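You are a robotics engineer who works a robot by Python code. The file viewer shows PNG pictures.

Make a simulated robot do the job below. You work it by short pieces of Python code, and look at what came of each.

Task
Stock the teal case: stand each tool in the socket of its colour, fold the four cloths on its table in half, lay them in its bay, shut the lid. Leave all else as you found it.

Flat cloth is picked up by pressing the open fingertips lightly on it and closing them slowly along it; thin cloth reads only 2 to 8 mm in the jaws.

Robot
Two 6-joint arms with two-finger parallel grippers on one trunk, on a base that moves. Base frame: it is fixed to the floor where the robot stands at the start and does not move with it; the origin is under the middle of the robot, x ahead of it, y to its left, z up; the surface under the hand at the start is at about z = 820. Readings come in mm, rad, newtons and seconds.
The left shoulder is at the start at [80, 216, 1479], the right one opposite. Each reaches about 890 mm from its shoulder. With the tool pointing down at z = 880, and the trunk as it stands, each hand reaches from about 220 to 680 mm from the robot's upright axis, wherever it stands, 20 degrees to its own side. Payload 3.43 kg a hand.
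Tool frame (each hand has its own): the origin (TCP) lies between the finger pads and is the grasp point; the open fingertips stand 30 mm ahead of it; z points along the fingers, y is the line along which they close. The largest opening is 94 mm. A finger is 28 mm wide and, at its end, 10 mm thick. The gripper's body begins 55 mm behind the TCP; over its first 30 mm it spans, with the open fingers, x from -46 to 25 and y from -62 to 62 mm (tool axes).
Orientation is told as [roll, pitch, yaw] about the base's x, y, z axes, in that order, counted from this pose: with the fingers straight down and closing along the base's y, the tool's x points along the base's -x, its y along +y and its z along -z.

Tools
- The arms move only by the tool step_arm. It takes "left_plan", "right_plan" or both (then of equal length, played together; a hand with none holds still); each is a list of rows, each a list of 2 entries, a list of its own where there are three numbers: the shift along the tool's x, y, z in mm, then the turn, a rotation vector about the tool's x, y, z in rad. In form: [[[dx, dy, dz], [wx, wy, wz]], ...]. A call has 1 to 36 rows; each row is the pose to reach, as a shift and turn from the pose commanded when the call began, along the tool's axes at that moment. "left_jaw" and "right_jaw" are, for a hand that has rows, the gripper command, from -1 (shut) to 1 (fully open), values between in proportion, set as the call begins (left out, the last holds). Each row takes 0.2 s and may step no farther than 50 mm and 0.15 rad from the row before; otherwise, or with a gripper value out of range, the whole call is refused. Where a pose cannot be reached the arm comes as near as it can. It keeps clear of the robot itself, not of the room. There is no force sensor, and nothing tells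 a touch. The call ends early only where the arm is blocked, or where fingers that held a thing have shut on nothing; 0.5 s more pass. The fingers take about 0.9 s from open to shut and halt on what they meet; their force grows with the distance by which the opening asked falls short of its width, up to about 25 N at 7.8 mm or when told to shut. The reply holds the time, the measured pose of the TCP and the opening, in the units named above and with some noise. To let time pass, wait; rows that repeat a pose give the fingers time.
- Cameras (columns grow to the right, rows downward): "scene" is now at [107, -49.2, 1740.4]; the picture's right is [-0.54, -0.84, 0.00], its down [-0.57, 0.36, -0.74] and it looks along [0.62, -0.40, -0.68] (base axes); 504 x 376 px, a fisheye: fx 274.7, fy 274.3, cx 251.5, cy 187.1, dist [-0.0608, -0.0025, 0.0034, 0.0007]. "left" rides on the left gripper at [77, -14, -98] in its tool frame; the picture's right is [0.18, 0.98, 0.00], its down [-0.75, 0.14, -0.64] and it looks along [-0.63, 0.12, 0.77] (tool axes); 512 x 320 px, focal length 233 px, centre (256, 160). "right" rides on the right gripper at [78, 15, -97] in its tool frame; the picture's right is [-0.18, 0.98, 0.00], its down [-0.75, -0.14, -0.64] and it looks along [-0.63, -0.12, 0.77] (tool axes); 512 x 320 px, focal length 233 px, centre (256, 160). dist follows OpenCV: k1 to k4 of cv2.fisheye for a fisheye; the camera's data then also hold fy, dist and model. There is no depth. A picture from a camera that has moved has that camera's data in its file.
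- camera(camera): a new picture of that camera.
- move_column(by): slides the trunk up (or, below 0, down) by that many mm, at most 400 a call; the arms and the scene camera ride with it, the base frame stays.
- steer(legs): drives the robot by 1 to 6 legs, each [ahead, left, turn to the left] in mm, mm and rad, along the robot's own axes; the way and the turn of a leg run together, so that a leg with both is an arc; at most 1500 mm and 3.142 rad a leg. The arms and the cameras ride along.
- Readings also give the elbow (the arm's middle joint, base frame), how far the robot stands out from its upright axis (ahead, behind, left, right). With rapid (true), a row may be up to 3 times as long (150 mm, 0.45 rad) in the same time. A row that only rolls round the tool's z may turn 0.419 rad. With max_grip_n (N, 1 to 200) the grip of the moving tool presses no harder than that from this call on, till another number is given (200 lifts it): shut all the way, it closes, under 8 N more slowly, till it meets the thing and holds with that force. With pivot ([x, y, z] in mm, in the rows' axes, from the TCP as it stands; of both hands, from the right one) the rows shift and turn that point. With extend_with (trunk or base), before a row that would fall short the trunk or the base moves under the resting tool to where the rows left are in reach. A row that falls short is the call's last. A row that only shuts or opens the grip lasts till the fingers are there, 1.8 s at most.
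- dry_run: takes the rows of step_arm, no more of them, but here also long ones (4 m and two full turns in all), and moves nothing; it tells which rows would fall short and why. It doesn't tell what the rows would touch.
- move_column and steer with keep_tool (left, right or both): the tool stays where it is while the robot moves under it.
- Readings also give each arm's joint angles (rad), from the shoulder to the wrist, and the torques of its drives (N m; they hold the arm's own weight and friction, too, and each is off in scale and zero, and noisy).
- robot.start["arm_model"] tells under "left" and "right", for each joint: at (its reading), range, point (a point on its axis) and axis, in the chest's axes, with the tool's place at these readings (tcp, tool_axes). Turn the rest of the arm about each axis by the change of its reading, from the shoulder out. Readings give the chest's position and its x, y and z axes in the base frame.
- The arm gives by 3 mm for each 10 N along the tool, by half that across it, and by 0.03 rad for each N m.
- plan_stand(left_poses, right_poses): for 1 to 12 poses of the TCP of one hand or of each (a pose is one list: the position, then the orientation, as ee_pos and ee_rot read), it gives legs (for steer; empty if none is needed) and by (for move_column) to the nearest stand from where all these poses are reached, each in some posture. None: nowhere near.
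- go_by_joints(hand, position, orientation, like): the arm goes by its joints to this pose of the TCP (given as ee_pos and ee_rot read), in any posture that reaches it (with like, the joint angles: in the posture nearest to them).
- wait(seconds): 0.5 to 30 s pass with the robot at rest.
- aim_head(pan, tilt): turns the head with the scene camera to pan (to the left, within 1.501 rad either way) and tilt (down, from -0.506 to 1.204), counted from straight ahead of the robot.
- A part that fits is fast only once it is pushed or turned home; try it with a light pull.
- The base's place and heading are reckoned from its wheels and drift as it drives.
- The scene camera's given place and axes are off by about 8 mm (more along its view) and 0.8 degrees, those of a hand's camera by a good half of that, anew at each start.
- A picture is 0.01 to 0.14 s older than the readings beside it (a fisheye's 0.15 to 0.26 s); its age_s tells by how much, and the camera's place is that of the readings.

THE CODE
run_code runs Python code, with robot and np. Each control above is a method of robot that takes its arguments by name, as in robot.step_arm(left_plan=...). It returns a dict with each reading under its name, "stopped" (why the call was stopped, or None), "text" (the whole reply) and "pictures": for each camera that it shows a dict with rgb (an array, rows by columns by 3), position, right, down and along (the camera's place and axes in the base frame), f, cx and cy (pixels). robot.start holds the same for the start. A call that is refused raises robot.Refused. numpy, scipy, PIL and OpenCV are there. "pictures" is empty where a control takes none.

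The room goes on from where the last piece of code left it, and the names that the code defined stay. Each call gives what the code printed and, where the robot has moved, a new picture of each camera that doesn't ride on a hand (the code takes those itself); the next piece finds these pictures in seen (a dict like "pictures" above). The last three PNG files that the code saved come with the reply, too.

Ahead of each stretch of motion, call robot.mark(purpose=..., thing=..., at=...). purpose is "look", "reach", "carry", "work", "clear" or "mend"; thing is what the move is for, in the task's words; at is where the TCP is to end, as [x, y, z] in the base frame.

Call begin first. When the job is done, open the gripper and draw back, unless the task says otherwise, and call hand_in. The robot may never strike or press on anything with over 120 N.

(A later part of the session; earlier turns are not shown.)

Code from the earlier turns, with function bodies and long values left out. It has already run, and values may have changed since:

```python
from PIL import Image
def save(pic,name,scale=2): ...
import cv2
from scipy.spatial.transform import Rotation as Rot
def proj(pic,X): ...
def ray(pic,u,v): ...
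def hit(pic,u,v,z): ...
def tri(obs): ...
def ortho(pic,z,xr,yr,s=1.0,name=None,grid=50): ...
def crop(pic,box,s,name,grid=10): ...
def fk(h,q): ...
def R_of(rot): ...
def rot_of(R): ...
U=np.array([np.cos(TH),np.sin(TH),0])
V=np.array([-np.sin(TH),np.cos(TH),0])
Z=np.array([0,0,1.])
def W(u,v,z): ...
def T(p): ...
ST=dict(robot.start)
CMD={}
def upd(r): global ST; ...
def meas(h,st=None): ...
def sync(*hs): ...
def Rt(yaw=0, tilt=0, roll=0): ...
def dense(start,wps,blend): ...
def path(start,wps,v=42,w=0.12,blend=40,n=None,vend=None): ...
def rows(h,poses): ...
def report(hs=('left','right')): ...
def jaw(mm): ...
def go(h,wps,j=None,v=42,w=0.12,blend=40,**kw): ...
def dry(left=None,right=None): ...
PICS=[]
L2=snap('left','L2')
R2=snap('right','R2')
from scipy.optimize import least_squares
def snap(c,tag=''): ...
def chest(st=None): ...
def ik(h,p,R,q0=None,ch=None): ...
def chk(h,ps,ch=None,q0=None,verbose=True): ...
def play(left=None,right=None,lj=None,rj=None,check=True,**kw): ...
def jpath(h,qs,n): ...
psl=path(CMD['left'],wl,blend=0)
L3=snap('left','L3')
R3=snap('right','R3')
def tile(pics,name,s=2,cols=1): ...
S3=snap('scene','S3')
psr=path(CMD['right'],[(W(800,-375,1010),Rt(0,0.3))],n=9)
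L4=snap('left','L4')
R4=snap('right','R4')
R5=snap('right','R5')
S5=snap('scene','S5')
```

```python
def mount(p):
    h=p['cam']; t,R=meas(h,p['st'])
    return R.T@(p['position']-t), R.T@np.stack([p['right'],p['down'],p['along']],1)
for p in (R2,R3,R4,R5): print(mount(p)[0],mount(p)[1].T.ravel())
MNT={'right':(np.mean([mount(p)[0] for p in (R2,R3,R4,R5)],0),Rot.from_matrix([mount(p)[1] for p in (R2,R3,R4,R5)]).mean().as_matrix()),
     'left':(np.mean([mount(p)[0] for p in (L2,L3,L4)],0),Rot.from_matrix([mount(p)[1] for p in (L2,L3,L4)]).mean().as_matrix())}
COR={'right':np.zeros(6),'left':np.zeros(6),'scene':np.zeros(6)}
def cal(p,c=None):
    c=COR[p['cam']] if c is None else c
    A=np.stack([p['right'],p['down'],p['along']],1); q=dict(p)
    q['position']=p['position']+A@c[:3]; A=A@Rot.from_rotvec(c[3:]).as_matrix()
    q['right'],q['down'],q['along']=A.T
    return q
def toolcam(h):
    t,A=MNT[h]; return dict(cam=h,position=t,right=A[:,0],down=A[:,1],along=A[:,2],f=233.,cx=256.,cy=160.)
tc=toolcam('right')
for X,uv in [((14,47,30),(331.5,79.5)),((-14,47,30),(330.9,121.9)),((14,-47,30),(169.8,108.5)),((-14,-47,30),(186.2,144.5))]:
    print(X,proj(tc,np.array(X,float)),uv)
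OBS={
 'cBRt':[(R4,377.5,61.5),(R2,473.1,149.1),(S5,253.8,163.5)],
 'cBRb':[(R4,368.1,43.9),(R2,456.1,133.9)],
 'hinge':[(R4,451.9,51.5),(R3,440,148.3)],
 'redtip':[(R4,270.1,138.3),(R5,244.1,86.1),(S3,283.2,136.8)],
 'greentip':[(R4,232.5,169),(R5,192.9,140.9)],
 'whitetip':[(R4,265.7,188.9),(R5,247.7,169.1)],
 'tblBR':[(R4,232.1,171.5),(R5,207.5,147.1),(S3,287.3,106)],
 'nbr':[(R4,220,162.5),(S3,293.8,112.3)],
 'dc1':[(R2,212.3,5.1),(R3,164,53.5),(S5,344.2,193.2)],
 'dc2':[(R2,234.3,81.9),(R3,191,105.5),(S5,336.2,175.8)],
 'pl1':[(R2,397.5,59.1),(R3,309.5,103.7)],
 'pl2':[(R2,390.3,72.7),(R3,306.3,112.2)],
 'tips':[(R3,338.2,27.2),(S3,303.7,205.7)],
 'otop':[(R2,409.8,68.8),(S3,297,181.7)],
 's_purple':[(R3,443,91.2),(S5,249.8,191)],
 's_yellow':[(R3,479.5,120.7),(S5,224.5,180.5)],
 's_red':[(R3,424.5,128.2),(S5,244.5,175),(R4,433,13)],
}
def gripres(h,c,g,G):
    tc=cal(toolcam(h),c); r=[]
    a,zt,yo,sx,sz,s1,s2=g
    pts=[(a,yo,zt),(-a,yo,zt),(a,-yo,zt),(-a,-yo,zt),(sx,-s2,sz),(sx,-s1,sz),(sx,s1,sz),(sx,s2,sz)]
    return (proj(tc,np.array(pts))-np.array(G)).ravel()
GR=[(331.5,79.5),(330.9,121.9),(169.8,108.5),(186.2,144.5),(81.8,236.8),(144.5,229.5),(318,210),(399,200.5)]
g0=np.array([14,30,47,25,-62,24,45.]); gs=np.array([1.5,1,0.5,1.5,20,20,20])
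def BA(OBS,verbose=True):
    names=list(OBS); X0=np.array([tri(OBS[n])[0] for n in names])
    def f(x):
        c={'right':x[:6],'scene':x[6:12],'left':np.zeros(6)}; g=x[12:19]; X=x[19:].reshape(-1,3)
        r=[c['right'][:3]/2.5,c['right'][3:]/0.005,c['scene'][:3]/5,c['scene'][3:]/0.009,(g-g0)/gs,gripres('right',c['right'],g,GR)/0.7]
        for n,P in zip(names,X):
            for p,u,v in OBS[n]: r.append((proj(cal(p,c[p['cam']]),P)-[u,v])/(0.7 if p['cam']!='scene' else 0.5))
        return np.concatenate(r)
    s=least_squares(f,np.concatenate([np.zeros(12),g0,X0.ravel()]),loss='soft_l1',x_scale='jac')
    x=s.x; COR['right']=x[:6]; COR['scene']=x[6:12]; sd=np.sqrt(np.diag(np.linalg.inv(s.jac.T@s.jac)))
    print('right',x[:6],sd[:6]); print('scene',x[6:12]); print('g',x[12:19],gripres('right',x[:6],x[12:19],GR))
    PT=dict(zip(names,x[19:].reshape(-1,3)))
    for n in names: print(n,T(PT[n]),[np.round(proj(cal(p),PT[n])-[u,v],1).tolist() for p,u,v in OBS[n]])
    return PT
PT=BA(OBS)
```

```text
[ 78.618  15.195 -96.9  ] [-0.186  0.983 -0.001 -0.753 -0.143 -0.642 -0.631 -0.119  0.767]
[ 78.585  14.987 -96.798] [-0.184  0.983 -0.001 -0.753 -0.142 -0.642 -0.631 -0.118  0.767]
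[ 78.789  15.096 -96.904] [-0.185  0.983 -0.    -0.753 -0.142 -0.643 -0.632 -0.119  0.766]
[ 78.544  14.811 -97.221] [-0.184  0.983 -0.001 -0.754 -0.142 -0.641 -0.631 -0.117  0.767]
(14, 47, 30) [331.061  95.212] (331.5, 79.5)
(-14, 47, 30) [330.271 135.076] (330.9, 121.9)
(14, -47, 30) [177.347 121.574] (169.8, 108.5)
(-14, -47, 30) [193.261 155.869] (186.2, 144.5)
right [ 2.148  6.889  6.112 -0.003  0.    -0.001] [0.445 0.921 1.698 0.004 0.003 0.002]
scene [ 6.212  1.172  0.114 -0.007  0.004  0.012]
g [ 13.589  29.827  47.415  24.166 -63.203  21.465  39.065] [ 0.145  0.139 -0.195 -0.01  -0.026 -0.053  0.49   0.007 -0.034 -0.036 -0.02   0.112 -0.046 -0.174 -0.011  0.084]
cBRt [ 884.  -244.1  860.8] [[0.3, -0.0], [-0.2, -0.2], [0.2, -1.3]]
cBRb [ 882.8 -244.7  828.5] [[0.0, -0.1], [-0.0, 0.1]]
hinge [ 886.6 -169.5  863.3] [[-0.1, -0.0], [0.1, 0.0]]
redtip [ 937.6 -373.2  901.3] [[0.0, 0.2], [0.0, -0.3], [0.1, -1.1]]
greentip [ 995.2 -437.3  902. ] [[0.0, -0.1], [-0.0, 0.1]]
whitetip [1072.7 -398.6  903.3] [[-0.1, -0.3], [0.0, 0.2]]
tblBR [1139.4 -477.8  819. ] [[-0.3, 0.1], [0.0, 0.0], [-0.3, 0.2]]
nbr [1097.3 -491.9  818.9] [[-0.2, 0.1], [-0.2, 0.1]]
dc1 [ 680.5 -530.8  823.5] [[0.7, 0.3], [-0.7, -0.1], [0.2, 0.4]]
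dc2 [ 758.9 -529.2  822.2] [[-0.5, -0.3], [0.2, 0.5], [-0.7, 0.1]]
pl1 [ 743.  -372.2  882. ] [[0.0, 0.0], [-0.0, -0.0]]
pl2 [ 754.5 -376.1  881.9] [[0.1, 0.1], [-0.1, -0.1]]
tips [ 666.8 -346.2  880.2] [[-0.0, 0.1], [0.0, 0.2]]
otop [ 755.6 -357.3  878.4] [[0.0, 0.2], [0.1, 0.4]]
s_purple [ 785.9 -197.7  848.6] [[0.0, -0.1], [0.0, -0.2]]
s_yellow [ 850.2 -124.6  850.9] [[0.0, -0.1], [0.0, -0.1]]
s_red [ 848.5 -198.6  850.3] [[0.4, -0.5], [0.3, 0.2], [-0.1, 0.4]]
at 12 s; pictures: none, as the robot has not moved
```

```python
def orthoT(pic,z,ur,vr,s=4.0,name=None,grid=10,lab=20):
    pic=cal(pic)
    us=ur[1]-(np.arange(int((ur[1]-ur[0])*s))+0.5)/s; vs=vr[1]-(np.arange(int((vr[1]-vr[0])*s))+0.5)/s
    A,B=np.meshgrid(us,vs,indexing='ij')
    uv=proj(pic,A[...,None]*U+B[...,None]*V+z*Z).astype(np.float32)
    im=np.ascontiguousarray(cv2.remap(np.asarray(pic['rgb']).astype(np.uint8),uv[...,0],uv[...,1],cv2.INTER_CUBIC))
    if grid:
        ov=im.copy()
        for x in np.arange(np.ceil(ur[0]/grid)*grid,ur[1],grid):
            r=int(round((ur[1]-x)*s)); cv2.line(ov,(0,r),(im.shape[1],r),(255,255,255),1)
        for y in np.arange(np.ceil(vr[0]/grid)*grid,vr[1],grid):
            c=int(round((vr[1]-y)*s)); cv2.line(ov,(c,0),(c,im.shape[0]),(255,255,255),1)
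        im=cv2.addWeighted(im,0.8,ov,0.2,0)
        for x in np.arange(np.ceil(ur[0]/lab)*lab,ur[1],lab):
            r=int(round((ur[1]-x)*s)); cv2.putText(im,str(int(x)),(0,r+4),0,0.4,(255,0,0),1)
        for y in np.arange(np.ceil(vr[0]/lab)*lab,vr[1],lab):
            c=int(round((vr[1]-y)*s)); cv2.putText(im,str(int(y)),(c-14,12),0,0.4,(255,0,0),1)
    if name: Image.fromarray(im).save(name)
    return im
tile([orthoT(p,850,(750,900),(-260,-80)) for p in (R2,R3,R4,S5)],'a.png',1,2)
orthoT(S5,850,(560,920),(-270,110),3.5,'b.png')
def overlay(pic,box,s,circles,name=None,pts=()):
    pc=cal(pic)
    im=np.asarray(pic['rgb']).astype(np.uint8)[box[1]:box[3],box[0]:box[2]]
    im=np.ascontiguousarray(cv2.resize(im,None,fx=s,fy=s,interpolation=cv2.INTER_CUBIC))
    a=np.linspace(0,2*np.pi,48,endpoint=False)
    for (u,v,z,r) in circles:
        X=W(u,v,z)+r*(np.cos(a)[:,None]*U+np.sin(a)[:,None]*V)
        for x,y in (proj(pc,X)-box[:2]+0.5)*s:
            if abs(x)<1e4 and abs(y)<1e4: cv2.circle(im,(int(round(x)),int(round(y))),1,(0,255,255),-1)
    for X in pts:
        x,y=(proj(pc,np.asarray(X,float))-box[:2]+0.5)*s
        if abs(x)<1e4 and abs(y)<1e4: cv2.circle(im,(int(round(x)),int(round(y))),3,(255,0,255),1)
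    if name: Image.fromarray(im).save(name)
    return im
cs=[(937.6,-373.2,820,17),(937.6,-373.2,855,17),(995.2,-437.3,820,11),(995.2,-437.3,878,11),(1072.7,-398.6,820,17),(1072.7,-398.6,876,17),(755.6,-357.3,820,22),(755.6,-357.3,880,22)]
tile([overlay(R4,(200,60,350,200),5,cs),overlay(R5,(170,0,320,180),5,cs),overlay(R2,(340,0,460,110),5,cs),overlay(R3,(260,50,380,200),5,cs)],'c.png',1,2)
```

```text
at 12 s; pictures: a.png, b.png, c.png
```

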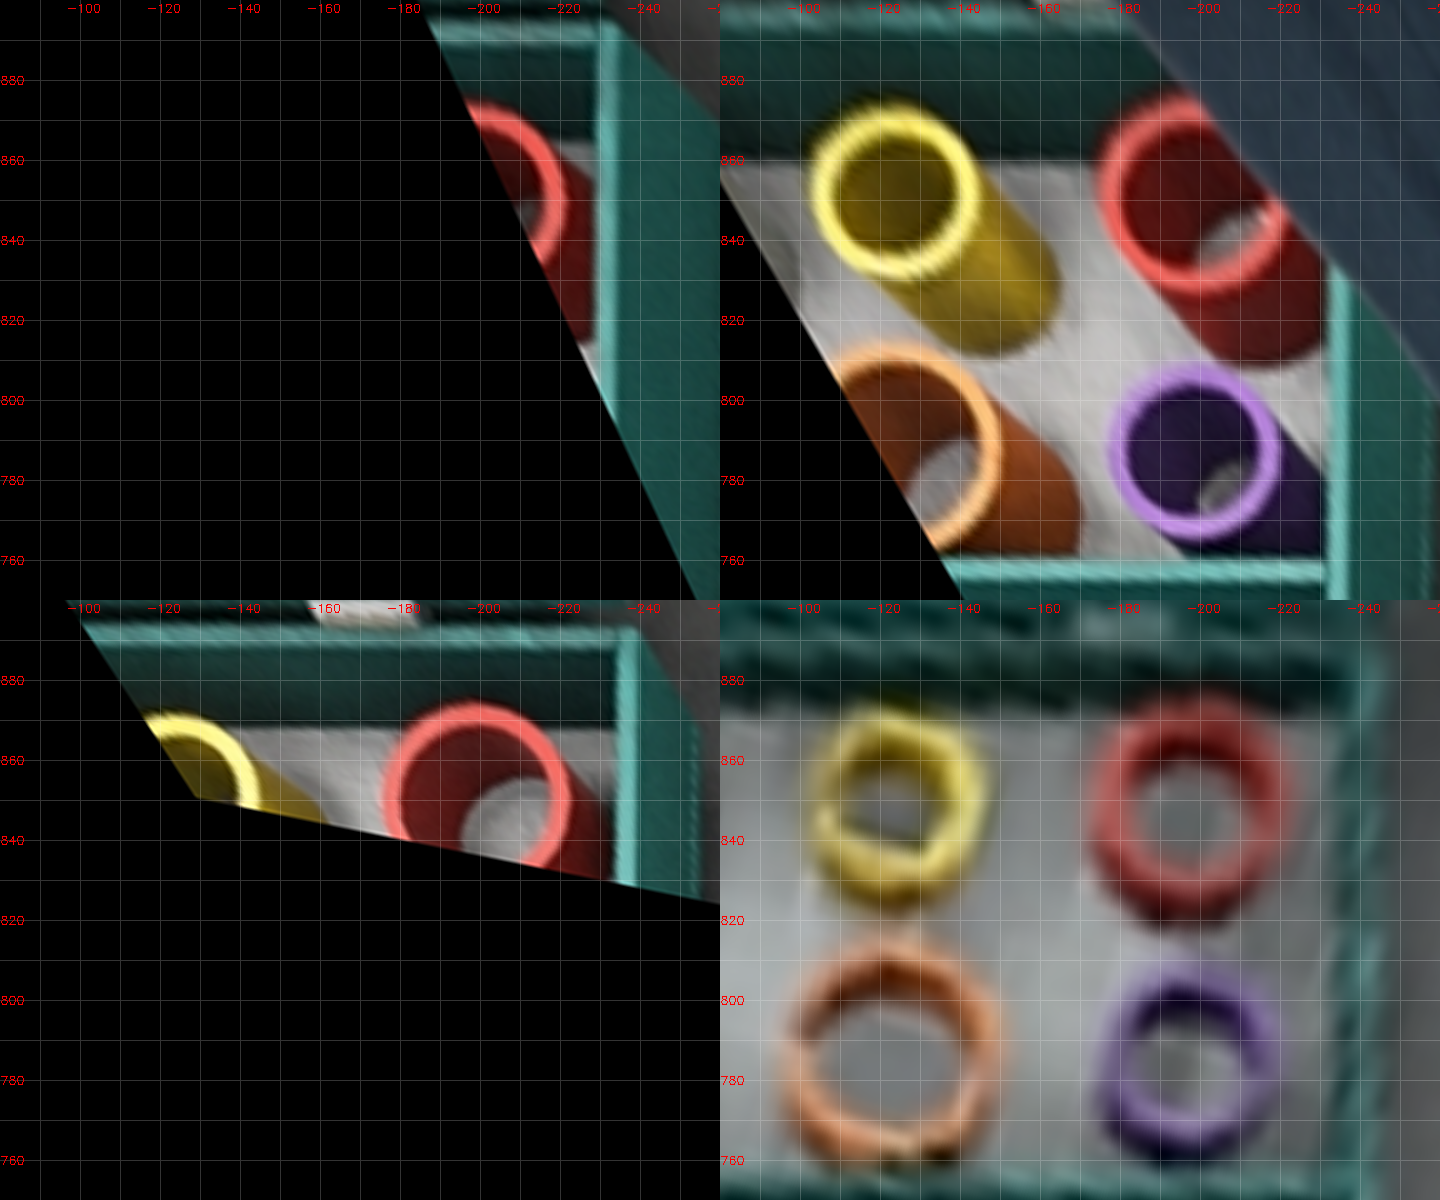

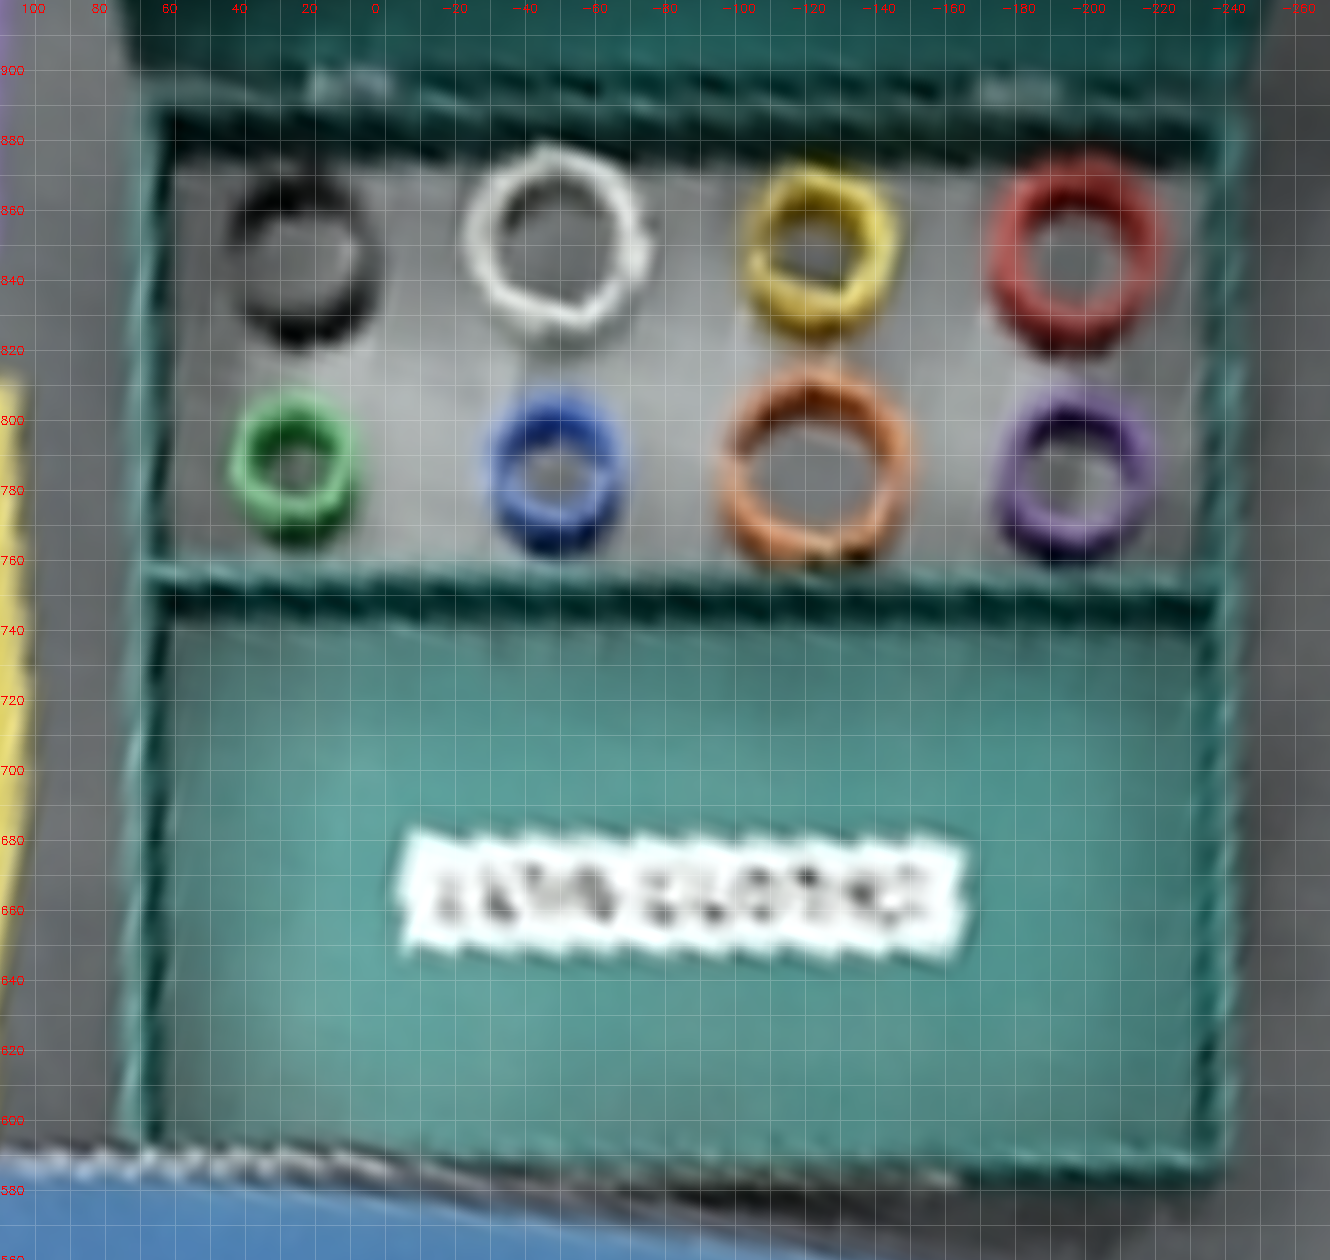

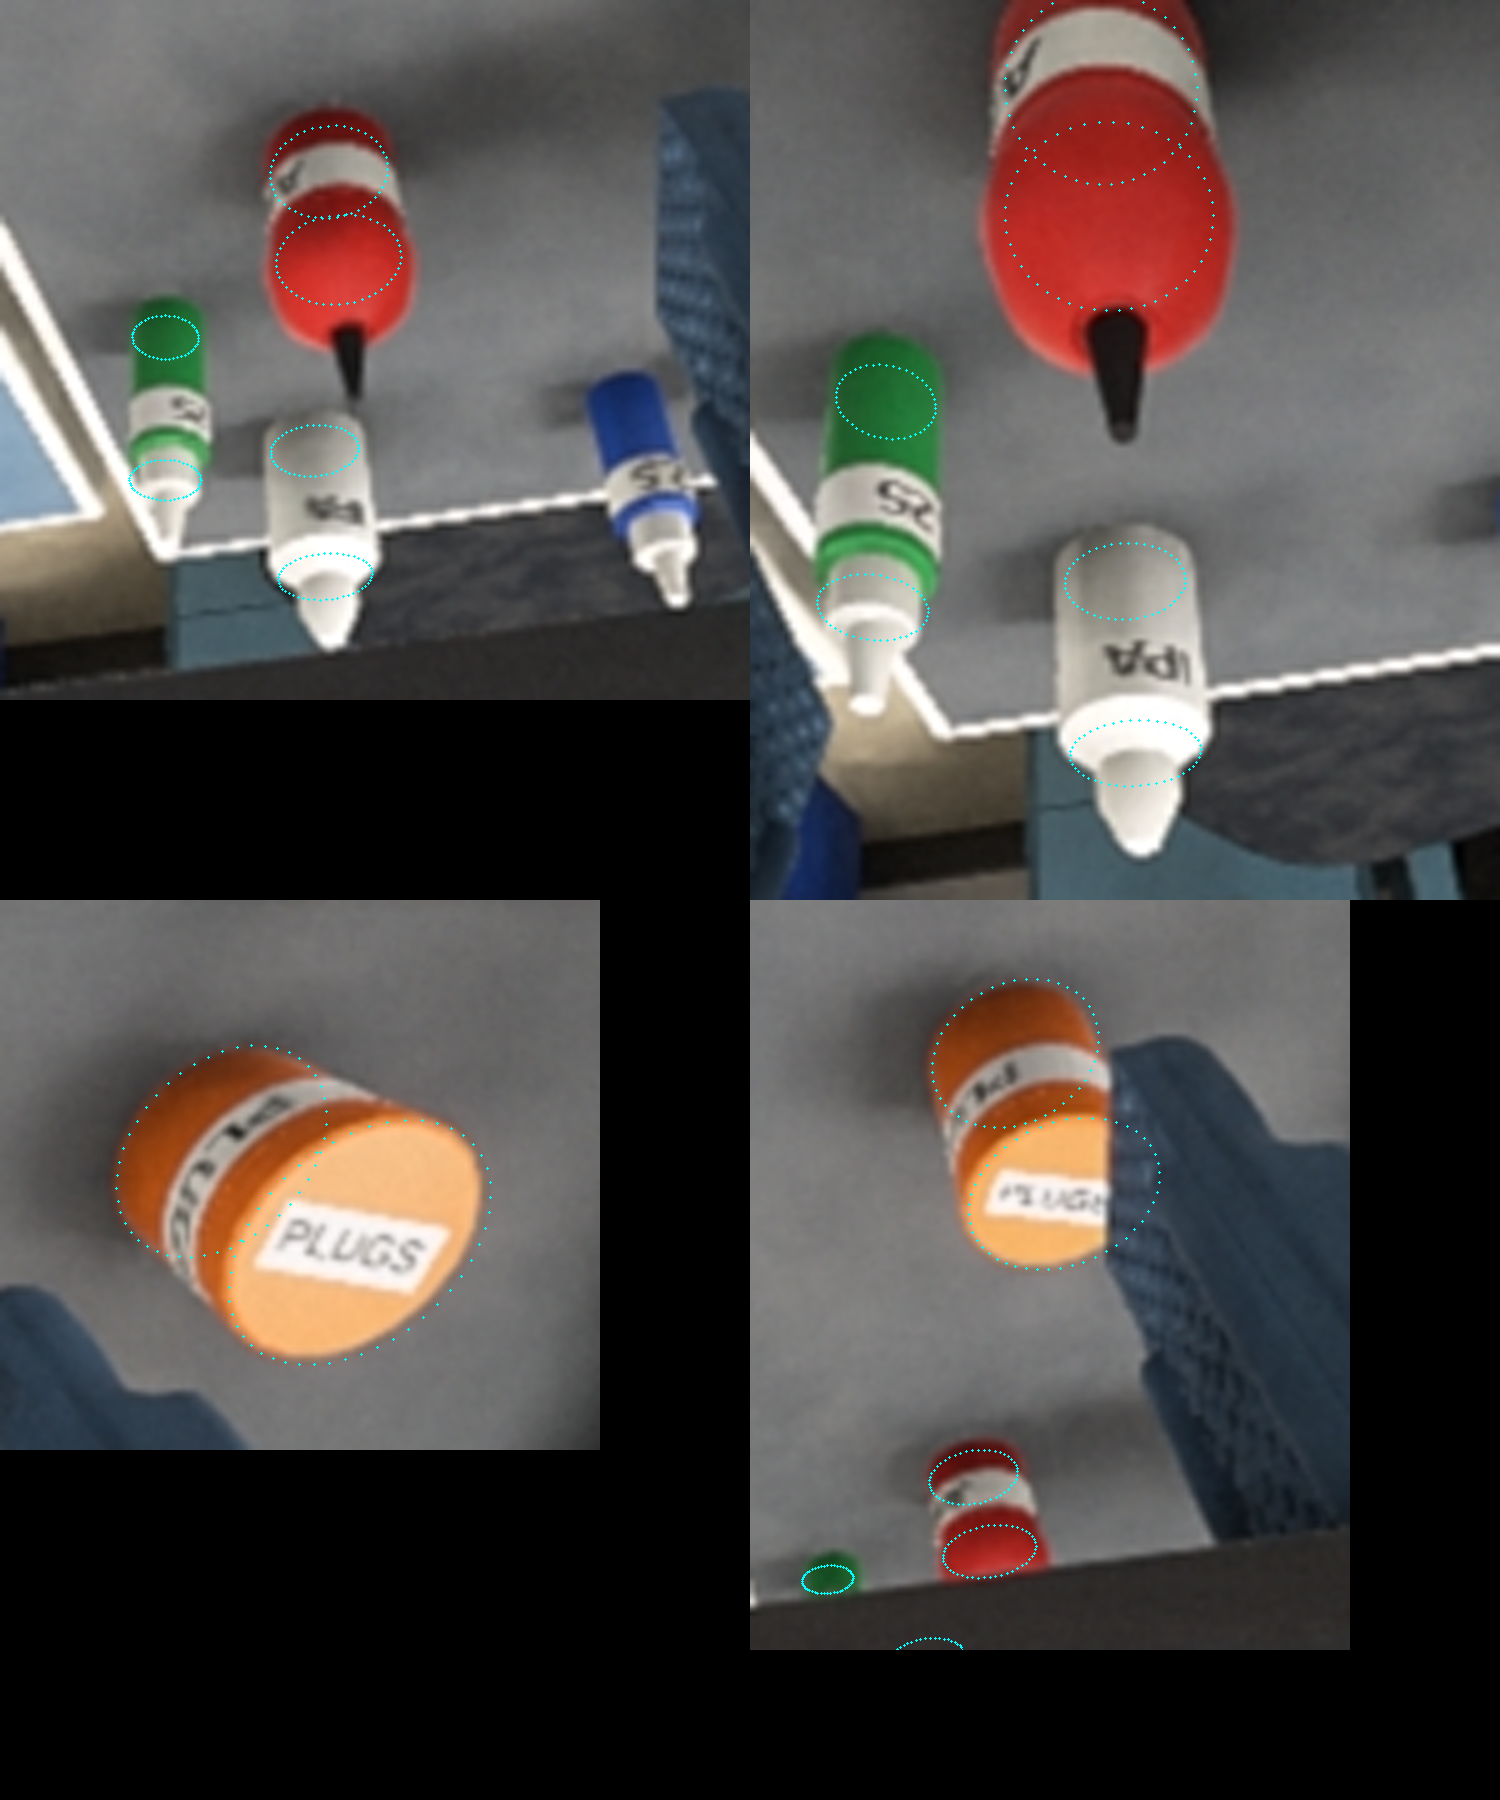

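```python
from scipy.ndimage import map_coordinates, gaussian_filter1d
def gmask(p,margin=3):
    h=p['cam']; tc=cal(toolcam(h)); o=p['st'][h+'_opening']/2; m=np.zeros((320,512),np.uint8)
    def box(xs,ys,zs):
        X=np.array([(x,y,z) for x in xs for y in ys for z in zs],float)
        cv2.fillConvexPoly(m,cv2.convexHull(np.round(proj(tc,X)).astype(np.int32)),1)
    for s in (1,-1):
        box((-14,14),(s*o,s*(o+10)),(-55,30)); box((-14,14),(s*o,s*(o+20)),(-55,8))
    box((-25,25),(-64,64),(-90,-53)); m[230:]=1
    return cv2.dilate(m,np.ones((2*margin+1,2*margin+1),np.uint8))>0
def findedge(p,uv,n,rng=3.0,sign=0):
    if 'f32' not in p: p['f32']=np.asarray(p['rgb']).astype(np.float32)
    t=np.arange(-rng-1.5,rng+1.51,0.25); tg=np.array([-n[1],n[0]]); prof=0
    for k in (-1,0,1):
        xy=uv+k*0.8*tg+t[:,None]*n
        prof=prof+np.stack([map_coordinates(p['f32'][...,c],[xy[:,1],xy[:,0]],order=1,mode='nearest') for c in range(3)],1)/3
    g=gaussian_filter1d(prof,2.2,axis=0,order=1,mode='nearest')*4
    m=np.linalg.norm(g,axis=1) if sign==0 else sign*g.sum(1)/1.7
    m[:6]=-1; m[-6:]=-1; i=int(np.argmax(m))
    if i<=6 or i>=len(t)-7 or m[i]<7: return None
    d=0.5*(m[i-1]-m[i+1])/(m[i-1]-2*m[i]+m[i+1]+1e-9)
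    return uv+(t[i]+d*0.25)*n
def cpt(u,v,z,r,a): return (u+r*np.cos(a))*U+(v+r*np.sin(a))*V+z*Z
PAR={'zt':820.,'zs':850.,'wall':4.}
SOCK={'black':(850,21,17),'white':(850,-51,20.5),'yellow':(850,-125,17),'red':(850,-199,20),'green':(786,22,13.5),'blue':(786,-51,14.5),'orange':(786,-124,23.5),'purple':(786,-198,17.5)}
for k,(u,v,r) in SOCK.items(): PAR.update({'s'+k+'u':float(u),'s'+k+'v':float(v),'s'+k+'r':float(r)})
TOOL={'red':(934,-373,18,24),'green':(988,-436,11.5,52),'white':(1066,-398,18.5,50),'orange':(755.6,-357.3,21.5,45),'blue':(1055,-285,12.5,50),'yellow':(1055,-225,15,60),'purple':(667,-346,15.5,40)}
for k,(u,v,r,hh) in TOOL.items(): PAR.update({'t'+k+'u':float(u),'t'+k+'v':float(v),'t'+k+'r':float(r)})
def model_pt(P,kind,k,a,dz):
    if kind=='si': return cpt(P['s'+k+'u'],P['s'+k+'v'],P['zs'],P['s'+k+'r'],a)
    if kind=='so': return cpt(P['s'+k+'u'],P['s'+k+'v'],P['zs'],P['s'+k+'r']+P['wall'],a)
    if kind=='t': return cpt(P['t'+k+'u'],P['t'+k+'v'],P['zt']+dz,P['t'+k+'r'],a)
def edges(p,kind,k,rng=2.5,mask=None,hmax=None):
    pc=cal(p); out=[]
    if mask is None: mask=gmask(p) if p['cam']!='scene' else np.zeros(p['rgb'].shape[:2],bool)
    if 'xmask' in p: mask=mask|p['xmask']
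    S_=[]
    if kind=='s':
        for a in np.linspace(0,2*np.pi,36,endpoint=False): S_+=[('si',a,0,'arc',+1),('so',a,0,'arc',-1)]
    else:
        c=T(pc['position']); du,dv=c[0]-PAR['t'+k+'u'],c[1]-PAR['t'+k+'v']; a0=np.arctan2(dv,du); al=np.arccos(PAR['t'+k+'r']/np.hypot(du,dv))
        S_=[('t',a,0,'arc',0) for a in a0+np.linspace(-1,1,15)*al*0.75]
        for dz in np.linspace(5,hmax or TOOL[k][3],9): S_+=[('t',a0-al,dz,'side',0),('t',a0+al,dz,'side',0)]
    for kd,a,dz,ty,sg in S_:
        X=model_pt(PAR,kd,k,a,dz); uv=proj(pc,X)
        if not(3<uv[0]<p['rgb'].shape[1]-4 and 3<uv[1]<p['rgb'].shape[0]-4) or mask[int(uv[1]),int(uv[0])]: continue
        tg=proj(pc,model_pt(PAR,kd,k,a+0.01,dz) if ty=='arc' else X+Z*0.2)-uv; tg/=np.linalg.norm(tg); n=np.array([-tg[1],tg[0]])
        if n@(proj(pc,X+0.2*(np.cos(a)*U+np.sin(a)*V))-uv)<0: n=-n
        if kd=='so' and k not in('white','yellow'): sg=0
        e=findedge(p,uv,n,rng,sg)
        if e is not None: out.append((p,kd,k,a,dz,e,n))
    return out
def BA2(E,OBS,free,cams=('right','scene'),verbose=True):
    names=list(OBS); X0=np.array([tri([(cal(p),u,v) for p,u,v in OBS[n]])[0] for n in names]).reshape(-1,3); nf=len(free)
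    grp={}
    for e in E: grp.setdefault((id(e[0]),e[1],e[2]),[]).append(e)
    grp=[(g[0][0],g[0][1],g[0][2],np.array([e[3] for e in g])[:,None],np.array([e[4] for e in g])[:,None],np.array([e[5] for e in g]),np.array([e[6] for e in g])) for g in grp.values()]
    pics={id(g[0]):g[0] for g in grp}; pics.update({id(p):p for n in names for p,_,_ in OBS[n]}); pid={k:i for i,k in enumerate(pics)}; npic=len(pics)
    p0=np.array([PAR[k] for k in free])
    def unpack(x):
        c={'right':x[:6],'scene':x[6:12],'left':COR['left']}; P=dict(PAR); P.update(zip(free,x[19:19+nf]))
        dp=x[19+nf:19+nf+6*npic].reshape(-1,6); X=x[19+nf+6*npic:].reshape(-1,3)
        pc={k:cal(p,c[p['cam']]+dp[pid[k]]) for k,p in pics.items()}
        return c,P,dp,X,pc
    def f(x,parts=False):
        c,P,dp,X,pc=unpack(x); g=x[12:19]
        r=[c['right'][:3]/4,c['right'][3:]/0.006,c['scene'][:3]/6,c['scene'][3:]/0.01,(g-g0)/gs,gripres('right',c['right'],g,GR)/0.6,(x[19:19+nf]-p0)/30,(dp/[.4,.4,.4,.0012,.0012,.0012]).ravel()]
        for n,Q in zip(names,X):
            for p,u,v in OBS[n]: r.append((proj(pc[id(p)],Q)-[u,v])/(0.7 if p['cam']!='scene' else 0.6))
        er=[((proj(pc[id(p)],model_pt(P,kd,k,a,dz))-e)*n).sum(1)/0.7 for p,kd,k,a,dz,e,n in grp]
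        return er if parts else np.concatenate(r+er)
    s=least_squares(f,np.concatenate([COR['right'],COR['scene'],g0,p0,np.zeros(6*npic),X0.ravel()]),loss='soft_l1',x_scale='jac',max_nfev=30)
    x=s.x; c,P,dp,X,pc=unpack(x); COR['right']=x[:6].copy(); COR['scene']=x[6:12].copy(); PAR.update(P)
    if verbose:
        sd=np.sqrt(np.diag(np.linalg.inv(s.jac.T@s.jac)))
        print('right',x[:6],sd[:6]); print('scene',x[6:12]); print('g',x[12:19])
        print(' '.join('%s=%.1f(%.1f)'%(k,P[k],sd[19+i]) for i,k in enumerate(free)))
        print([(g[0]['tag'],g[1]+g[2],len(e),round(float(np.median(abs(e)))*0.7,2)) for g,e in zip(grp,f(x,True))])
        for n,Q in zip(names,X): print(n,T(Q),end='; ')
    return dict(zip(names,X))
for k,p,uv in [('blue',R4,(324.5,138)),('blue',R5,(329,100)),('yellow',R5,(378,86))]: print(k,T(hit(cal(p),*uv,820)))
VIS=[(R2,'s','red'),(R3,'s','red'),(R3,'s','yellow'),(R3,'s','purple'),(R3,'s','orange'),(R4,'s','red'),(R4,'s','yellow'),
     (R2,'t','orange'),(R3,'t','orange'),(R3,'t','red'),(R4,'t','red'),(R5,'t','red'),(R4,'t','green'),(R5,'t','green'),(R4,'t','white'),(R5,'t','white'),(R3,'t','purple')]
free=['zt','zs','wall']+[kd+k+x for kd,k in sorted({(v[1],v[2]) for v in VIS}) for x in 'uvr']
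for it,rg in enumerate((3.5,2.5,1.8)):
    E=sum([edges(p,kd,k,rng=rg if kd=='t' else min(rg,2)) for p,kd,k in VIS],[])
    PT=BA2(E,OBS,free,verbose=it==2)
def tc_(k,hs=(0,)): return [(PAR['t'+k+'u'],PAR['t'+k+'v'],PAR['zt']+h,PAR['t'+k+'r']) for h in hs]
cs=sum([tc_(k,(0,TOOL[k][3])) for k in ('red','green','white','orange')],[])
tile([overlay(R4,(200,60,350,200),5,cs),overlay(R5,(170,0,320,180),5,cs),overlay(R2,(340,0,460,110),5,cs),overlay(R3,(260,50,380,200),5,cs)],'c.png',1,2)
```

```text
blue [1065.1 -280.8  820. ]
blue [1069.  -282.1  820. ]
yellow [1058.  -222.4  820. ]
right [ 2.076  6.616  6.077 -0.005  0.001  0.   ] [0.39  0.91  1.716 0.003 0.002 0.002]
scene [ 6.376  1.174  0.671 -0.006  0.004  0.012]
g [ 13.592  29.766  47.406  24.41  -63.208  21.429  38.999]
zt=821.8(2.0) zs=852.9(2.2) wall=4.9(0.1) sorangeu=785.9(1.8) sorangev=-126.1(1.6) soranger=21.7(0.6) spurpleu=785.6(1.7) spurplev=-200.5(1.1) spurpler=16.5(0.2) sredu=848.9(1.9) sredv=-200.5(1.1) sredr=18.5(0.2) syellowu=849.3(2.0) syellowv=-126.4(1.4) syellowr=15.5(0.2) tgreenu=986.7(2.1) tgreenv=-433.0(0.9) tgreenr=11.3(0.2) torangeu=755.1(1.4) torangev=-359.1(0.6) toranger=21.0(0.2) tpurpleu=660.6(28.5) tpurplev=-349.0(23.2) tpurpler=14.8(21.2) tredu=931.7(2.0) tredv=-372.4(0.6) tredr=17.4(0.2) twhiteu=1065.1(2.6) twhitev=-397.2(0.9) twhiter=19.2(0.2)
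[('R2', 'sored', 12, 0.14), ('R2', 'sired', 10, 0.04), ('R3', 'sored', 14, 0.31), ('R3', 'sired', 12, 0.11), ('R3', 'siyellow', 36, 0.19), ('R3', 'soyellow', 36, 0.2), ('R3', 'sipurple', 36, 0.12), ('R3', 'sopurple', 25, 0.23), ('R3', 'siorange', 19, 0.12), ('R3', 'soorange', 12, 0.14), ('R4', 'sired', 24, 0.1), ('R4', 'sored', 23, 0.12), ('R4', 'siyellow', 9, 0.15), ('R4', 'soyellow', 10, 0.1), ('R2', 'torange', 32, 0.16), ('R3', 'torange', 26, 0.14), ('R3', 'tred', 30, 0.19), ('R4', 'tred', 31, 0.24), ('R5', 'tred', 19, 0.43), ('R4', 'tgreen', 32, 0.3), ('R5', 'tgreen', 33, 0.23), ('R4', 'twhite', 29, 0.17), ('R5', 'twhite', 33, 0.23), ('R3', 'tpurple', 6, 0.83)]
cBRt [ 884.3 -244.2  861.3]; cBRb [ 883.8 -244.2  828.3]; hinge [ 886.2 -170.1  864.6]; redtip [ 936.4 -372.9  902.6]; greentip [ 993.6 -436.5  903.3]; whitetip [1069.3 -398.   905.3]; tblBR [1137.8 -477.   820.7]; nbr [1096.  -490.9  820.7]; dc1 [ 680.9 -530.8  823.3]; dc2 [ 759.4 -529.2  822. ]; pl1 [ 743.5 -372.1  882. ]; pl2 [ 755.  -376.   881.9]; tips [ 667.2 -346.   879.9]; otop [ 756.1 -357.2  878.4]; s_purple [ 786.1 -197.9  849.5]; s_yellow [ 850.2 -124.9  851.9]; s_red [ 848.1 -199.2  851.6];
at 12 s; pictures: c.png
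```

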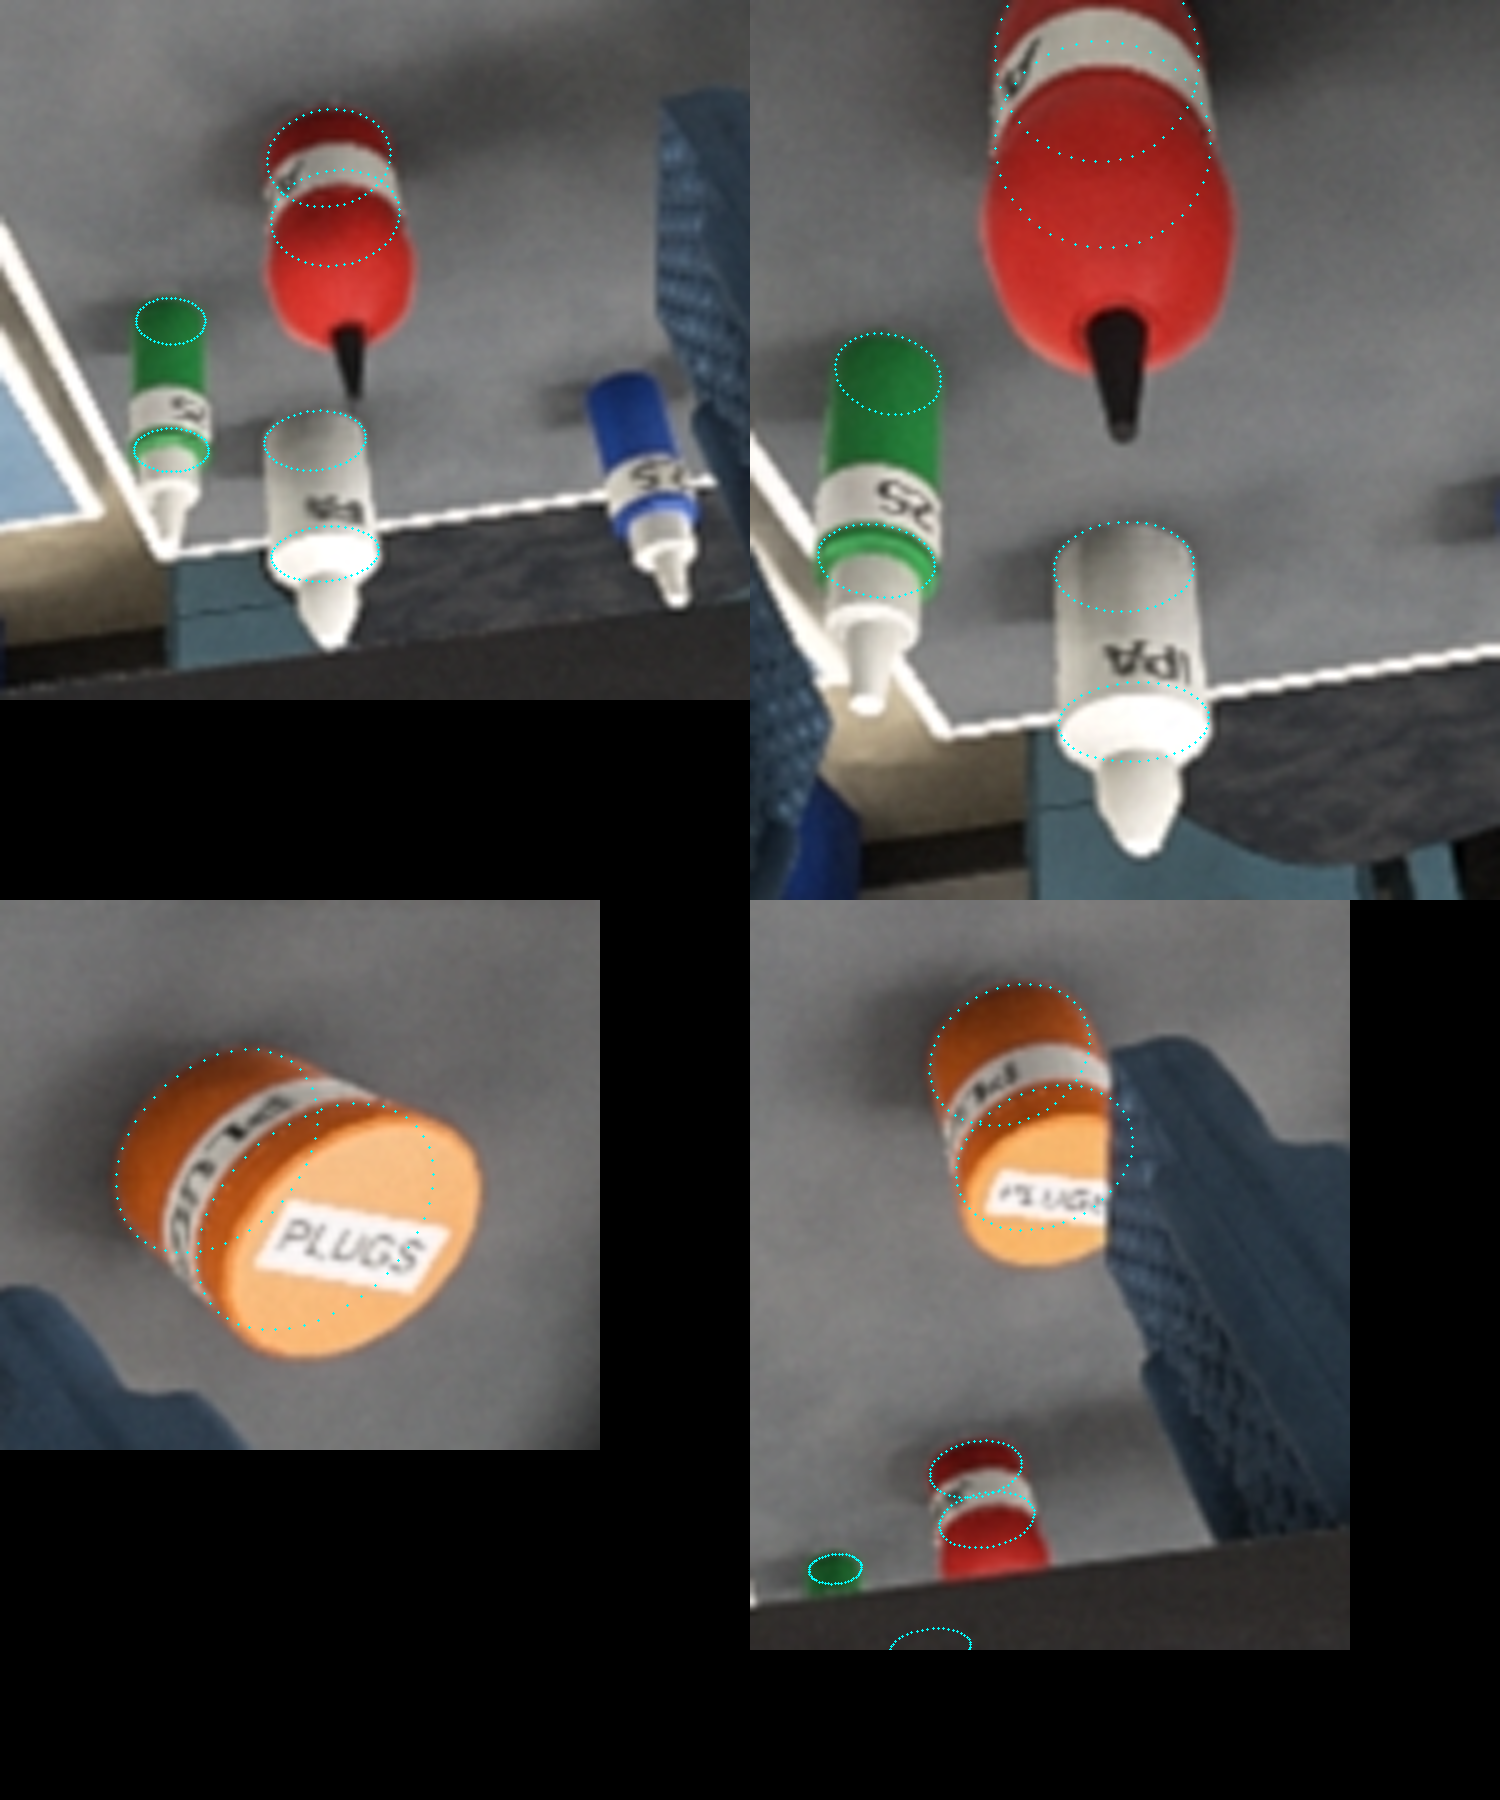

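```python
def fl(p): return [float(x) for x in p]
def snapn(c,tag,n=3):
    ps=[robot.camera(camera=c)['pictures'][c] for _ in range(n)]
    p=dict(ps[-1]); p['rgb']=np.round(np.mean([np.asarray(q['rgb'],float) for q in ps],0)).astype(np.uint8)
    for k in ('position','right','down','along'): p[k]=np.mean([q[k] for q in ps],0)
    p['cam']=c; p['tag']=tag; p['st']=dict(ST); PICS.append(p); p['id']=len(PICS)-1
    return p
Rg=Rt(0,0.4)
robot.mark(purpose="reach",thing="red tool",at=fl(W(925,-372.4,884)))
go('right',[(W(920,-372,920),Rg)],j=62)
R6=snapn('right','R6')
E=edges(R6,'t','red'); print(len(E),np.round([ (proj(cal(R6),model_pt(PAR,*e[1:5]))-e[5])@e[6] for e in E],1))
cs=tc_('red',(0,28))+[(PAR['tredu'],PAR['tredv'],865,18.5)]
overlay(R6,(100,0,512,230),3,cs,'a.png')
```

```text
right uvz [ 920.1 -372.2  919.8] err [ 0.1 -0.2 -0.2] rerr [ 0.001  0.004 -0.001] open 62.1 q [0.222, 0.272, 0.0, 1.318, 0.087, -1.203, -0.229] elb [ 529.7 -304.1 1140. ]
t 12.9 stopped None chest [ 318.1  -61.3 1479. ]
31 [-0.6 -0.6 -0.6 -0.6 -0.5 -0.2 -0.   0.3  0.3  0.3  0.5  0.4  0.6  0.4  0.4  1.3  1.9 -0.1  0.5 -0.7  2.2 -1.2 -1.5  1.  -1.4  1.1  0.9  1.3  2.4  0.4  1.3]
at 13 s; pictures: scene, a.png
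```

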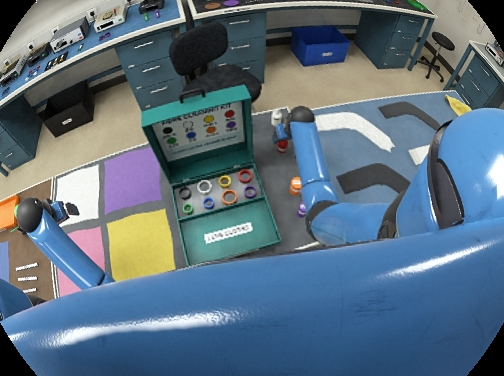

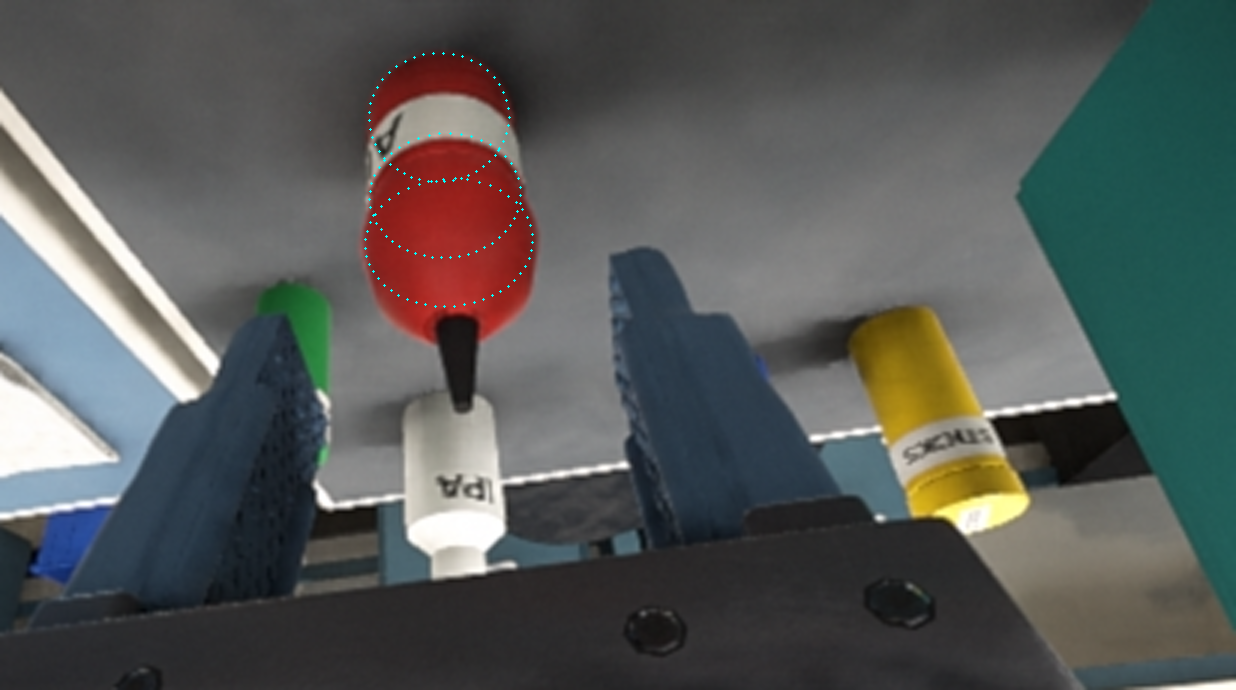

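```python
pg=W(924.5,-372.3,883.5)
robot.mark(purpose="reach",thing="red tool",at=fl(pg))
go('right',[(pg,Rg)],v=25)
R7=snapn('right','R7')
play(right=[CMD['right']],rj=0,max_grip_n=12)
R8=snapn('right','R8')
tile([overlay(R7,(130,0,400,220),3,cs),overlay(R8,(130,0,400,220),3,cs)],'a.png',1,2)
```

```text
right uvz [ 925.  -372.1  883.2] err [ 0.5  0.2 -0.3] rerr [ 0.001  0.002 -0.001] open 62.1 q [0.218, 0.307, 0.0, 1.152, 0.093, -1.07, -0.237] elb [ 541.1 -306.2 1145. ]
t 13.9 stopped None chest [ 317.8  -61.3 1479. ]
right uvz [ 924.8 -371.7  883.3] err [ 0.3  0.6 -0.2] rerr [ 0.001  0.002 -0.001] open 38.6 q [0.218, 0.307, 0.0, 1.15, 0.091, -1.07, -0.237] elb [ 541.1 -306.2 1145. ]
t 15.9 stopped None chest [ 317.5  -61.2 1479. ]
at 16 s; pictures: scene, a.png
```

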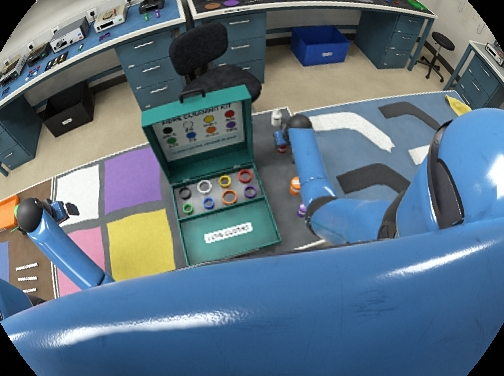

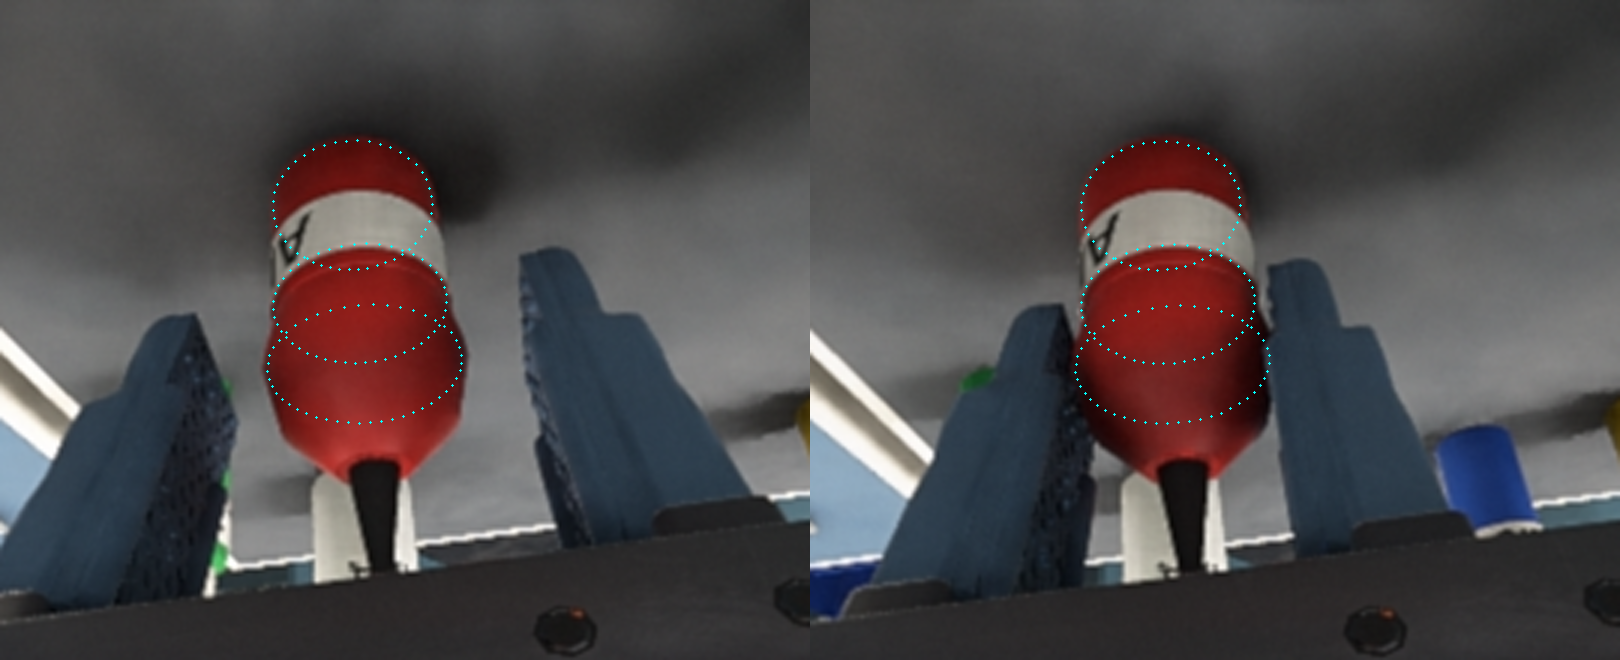

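```python
robot.mark(purpose="carry",thing="red tool",at=fl(W(840,-200,950)))
go('right',[(W(920,-372,945),Rg),(W(825,-340,955),Rg),(W(832,-205,955),Rg)],blend=35)
R9=snapn('right','R9')
go('right',[(W(841.5,-200,924),Rg)],v=25)
R10=snapn('right','R10')
def sc_(k): return [(PAR['s'+k+'u'],PAR['s'+k+'v'],PAR['zs'],PAR['s'+k+'r']+w) for w in (0,PAR['wall'])]
cs=sum([sc_(k) for k in SOCK],[])
tile([overlay(R9,(100,0,512,220),3,cs),overlay(R10,(100,0,512,220),3,cs)],'a.png',1,1)
```

```text
right uvz [ 832.3 -204.4  954.9] err [ 0.3  0.6 -0.1] rerr [ 0.001  0.002 -0.001] open 38.6 q [-0.194, 0.014, 0.0, 1.758, -0.08, -1.382, 0.202] elb [ 440.4 -268.  1117. ]
t 18.1 stopped None chest [ 317.8  -61.5 1479. ]
right uvz [ 842.5 -199.8  923.7] err [ 1.   0.2 -0.3] rerr [-0.001  0.003 -0.002] open 38.6 q [-0.201, 0.042, 0.0, 1.628, -0.086, -1.281, 0.218] elb [ 450.1 -265.4 1119. ]
t 19.0 stopped None chest [ 318.   -61.2 1479. ]
at 19 s; pictures: scene, a.png
```

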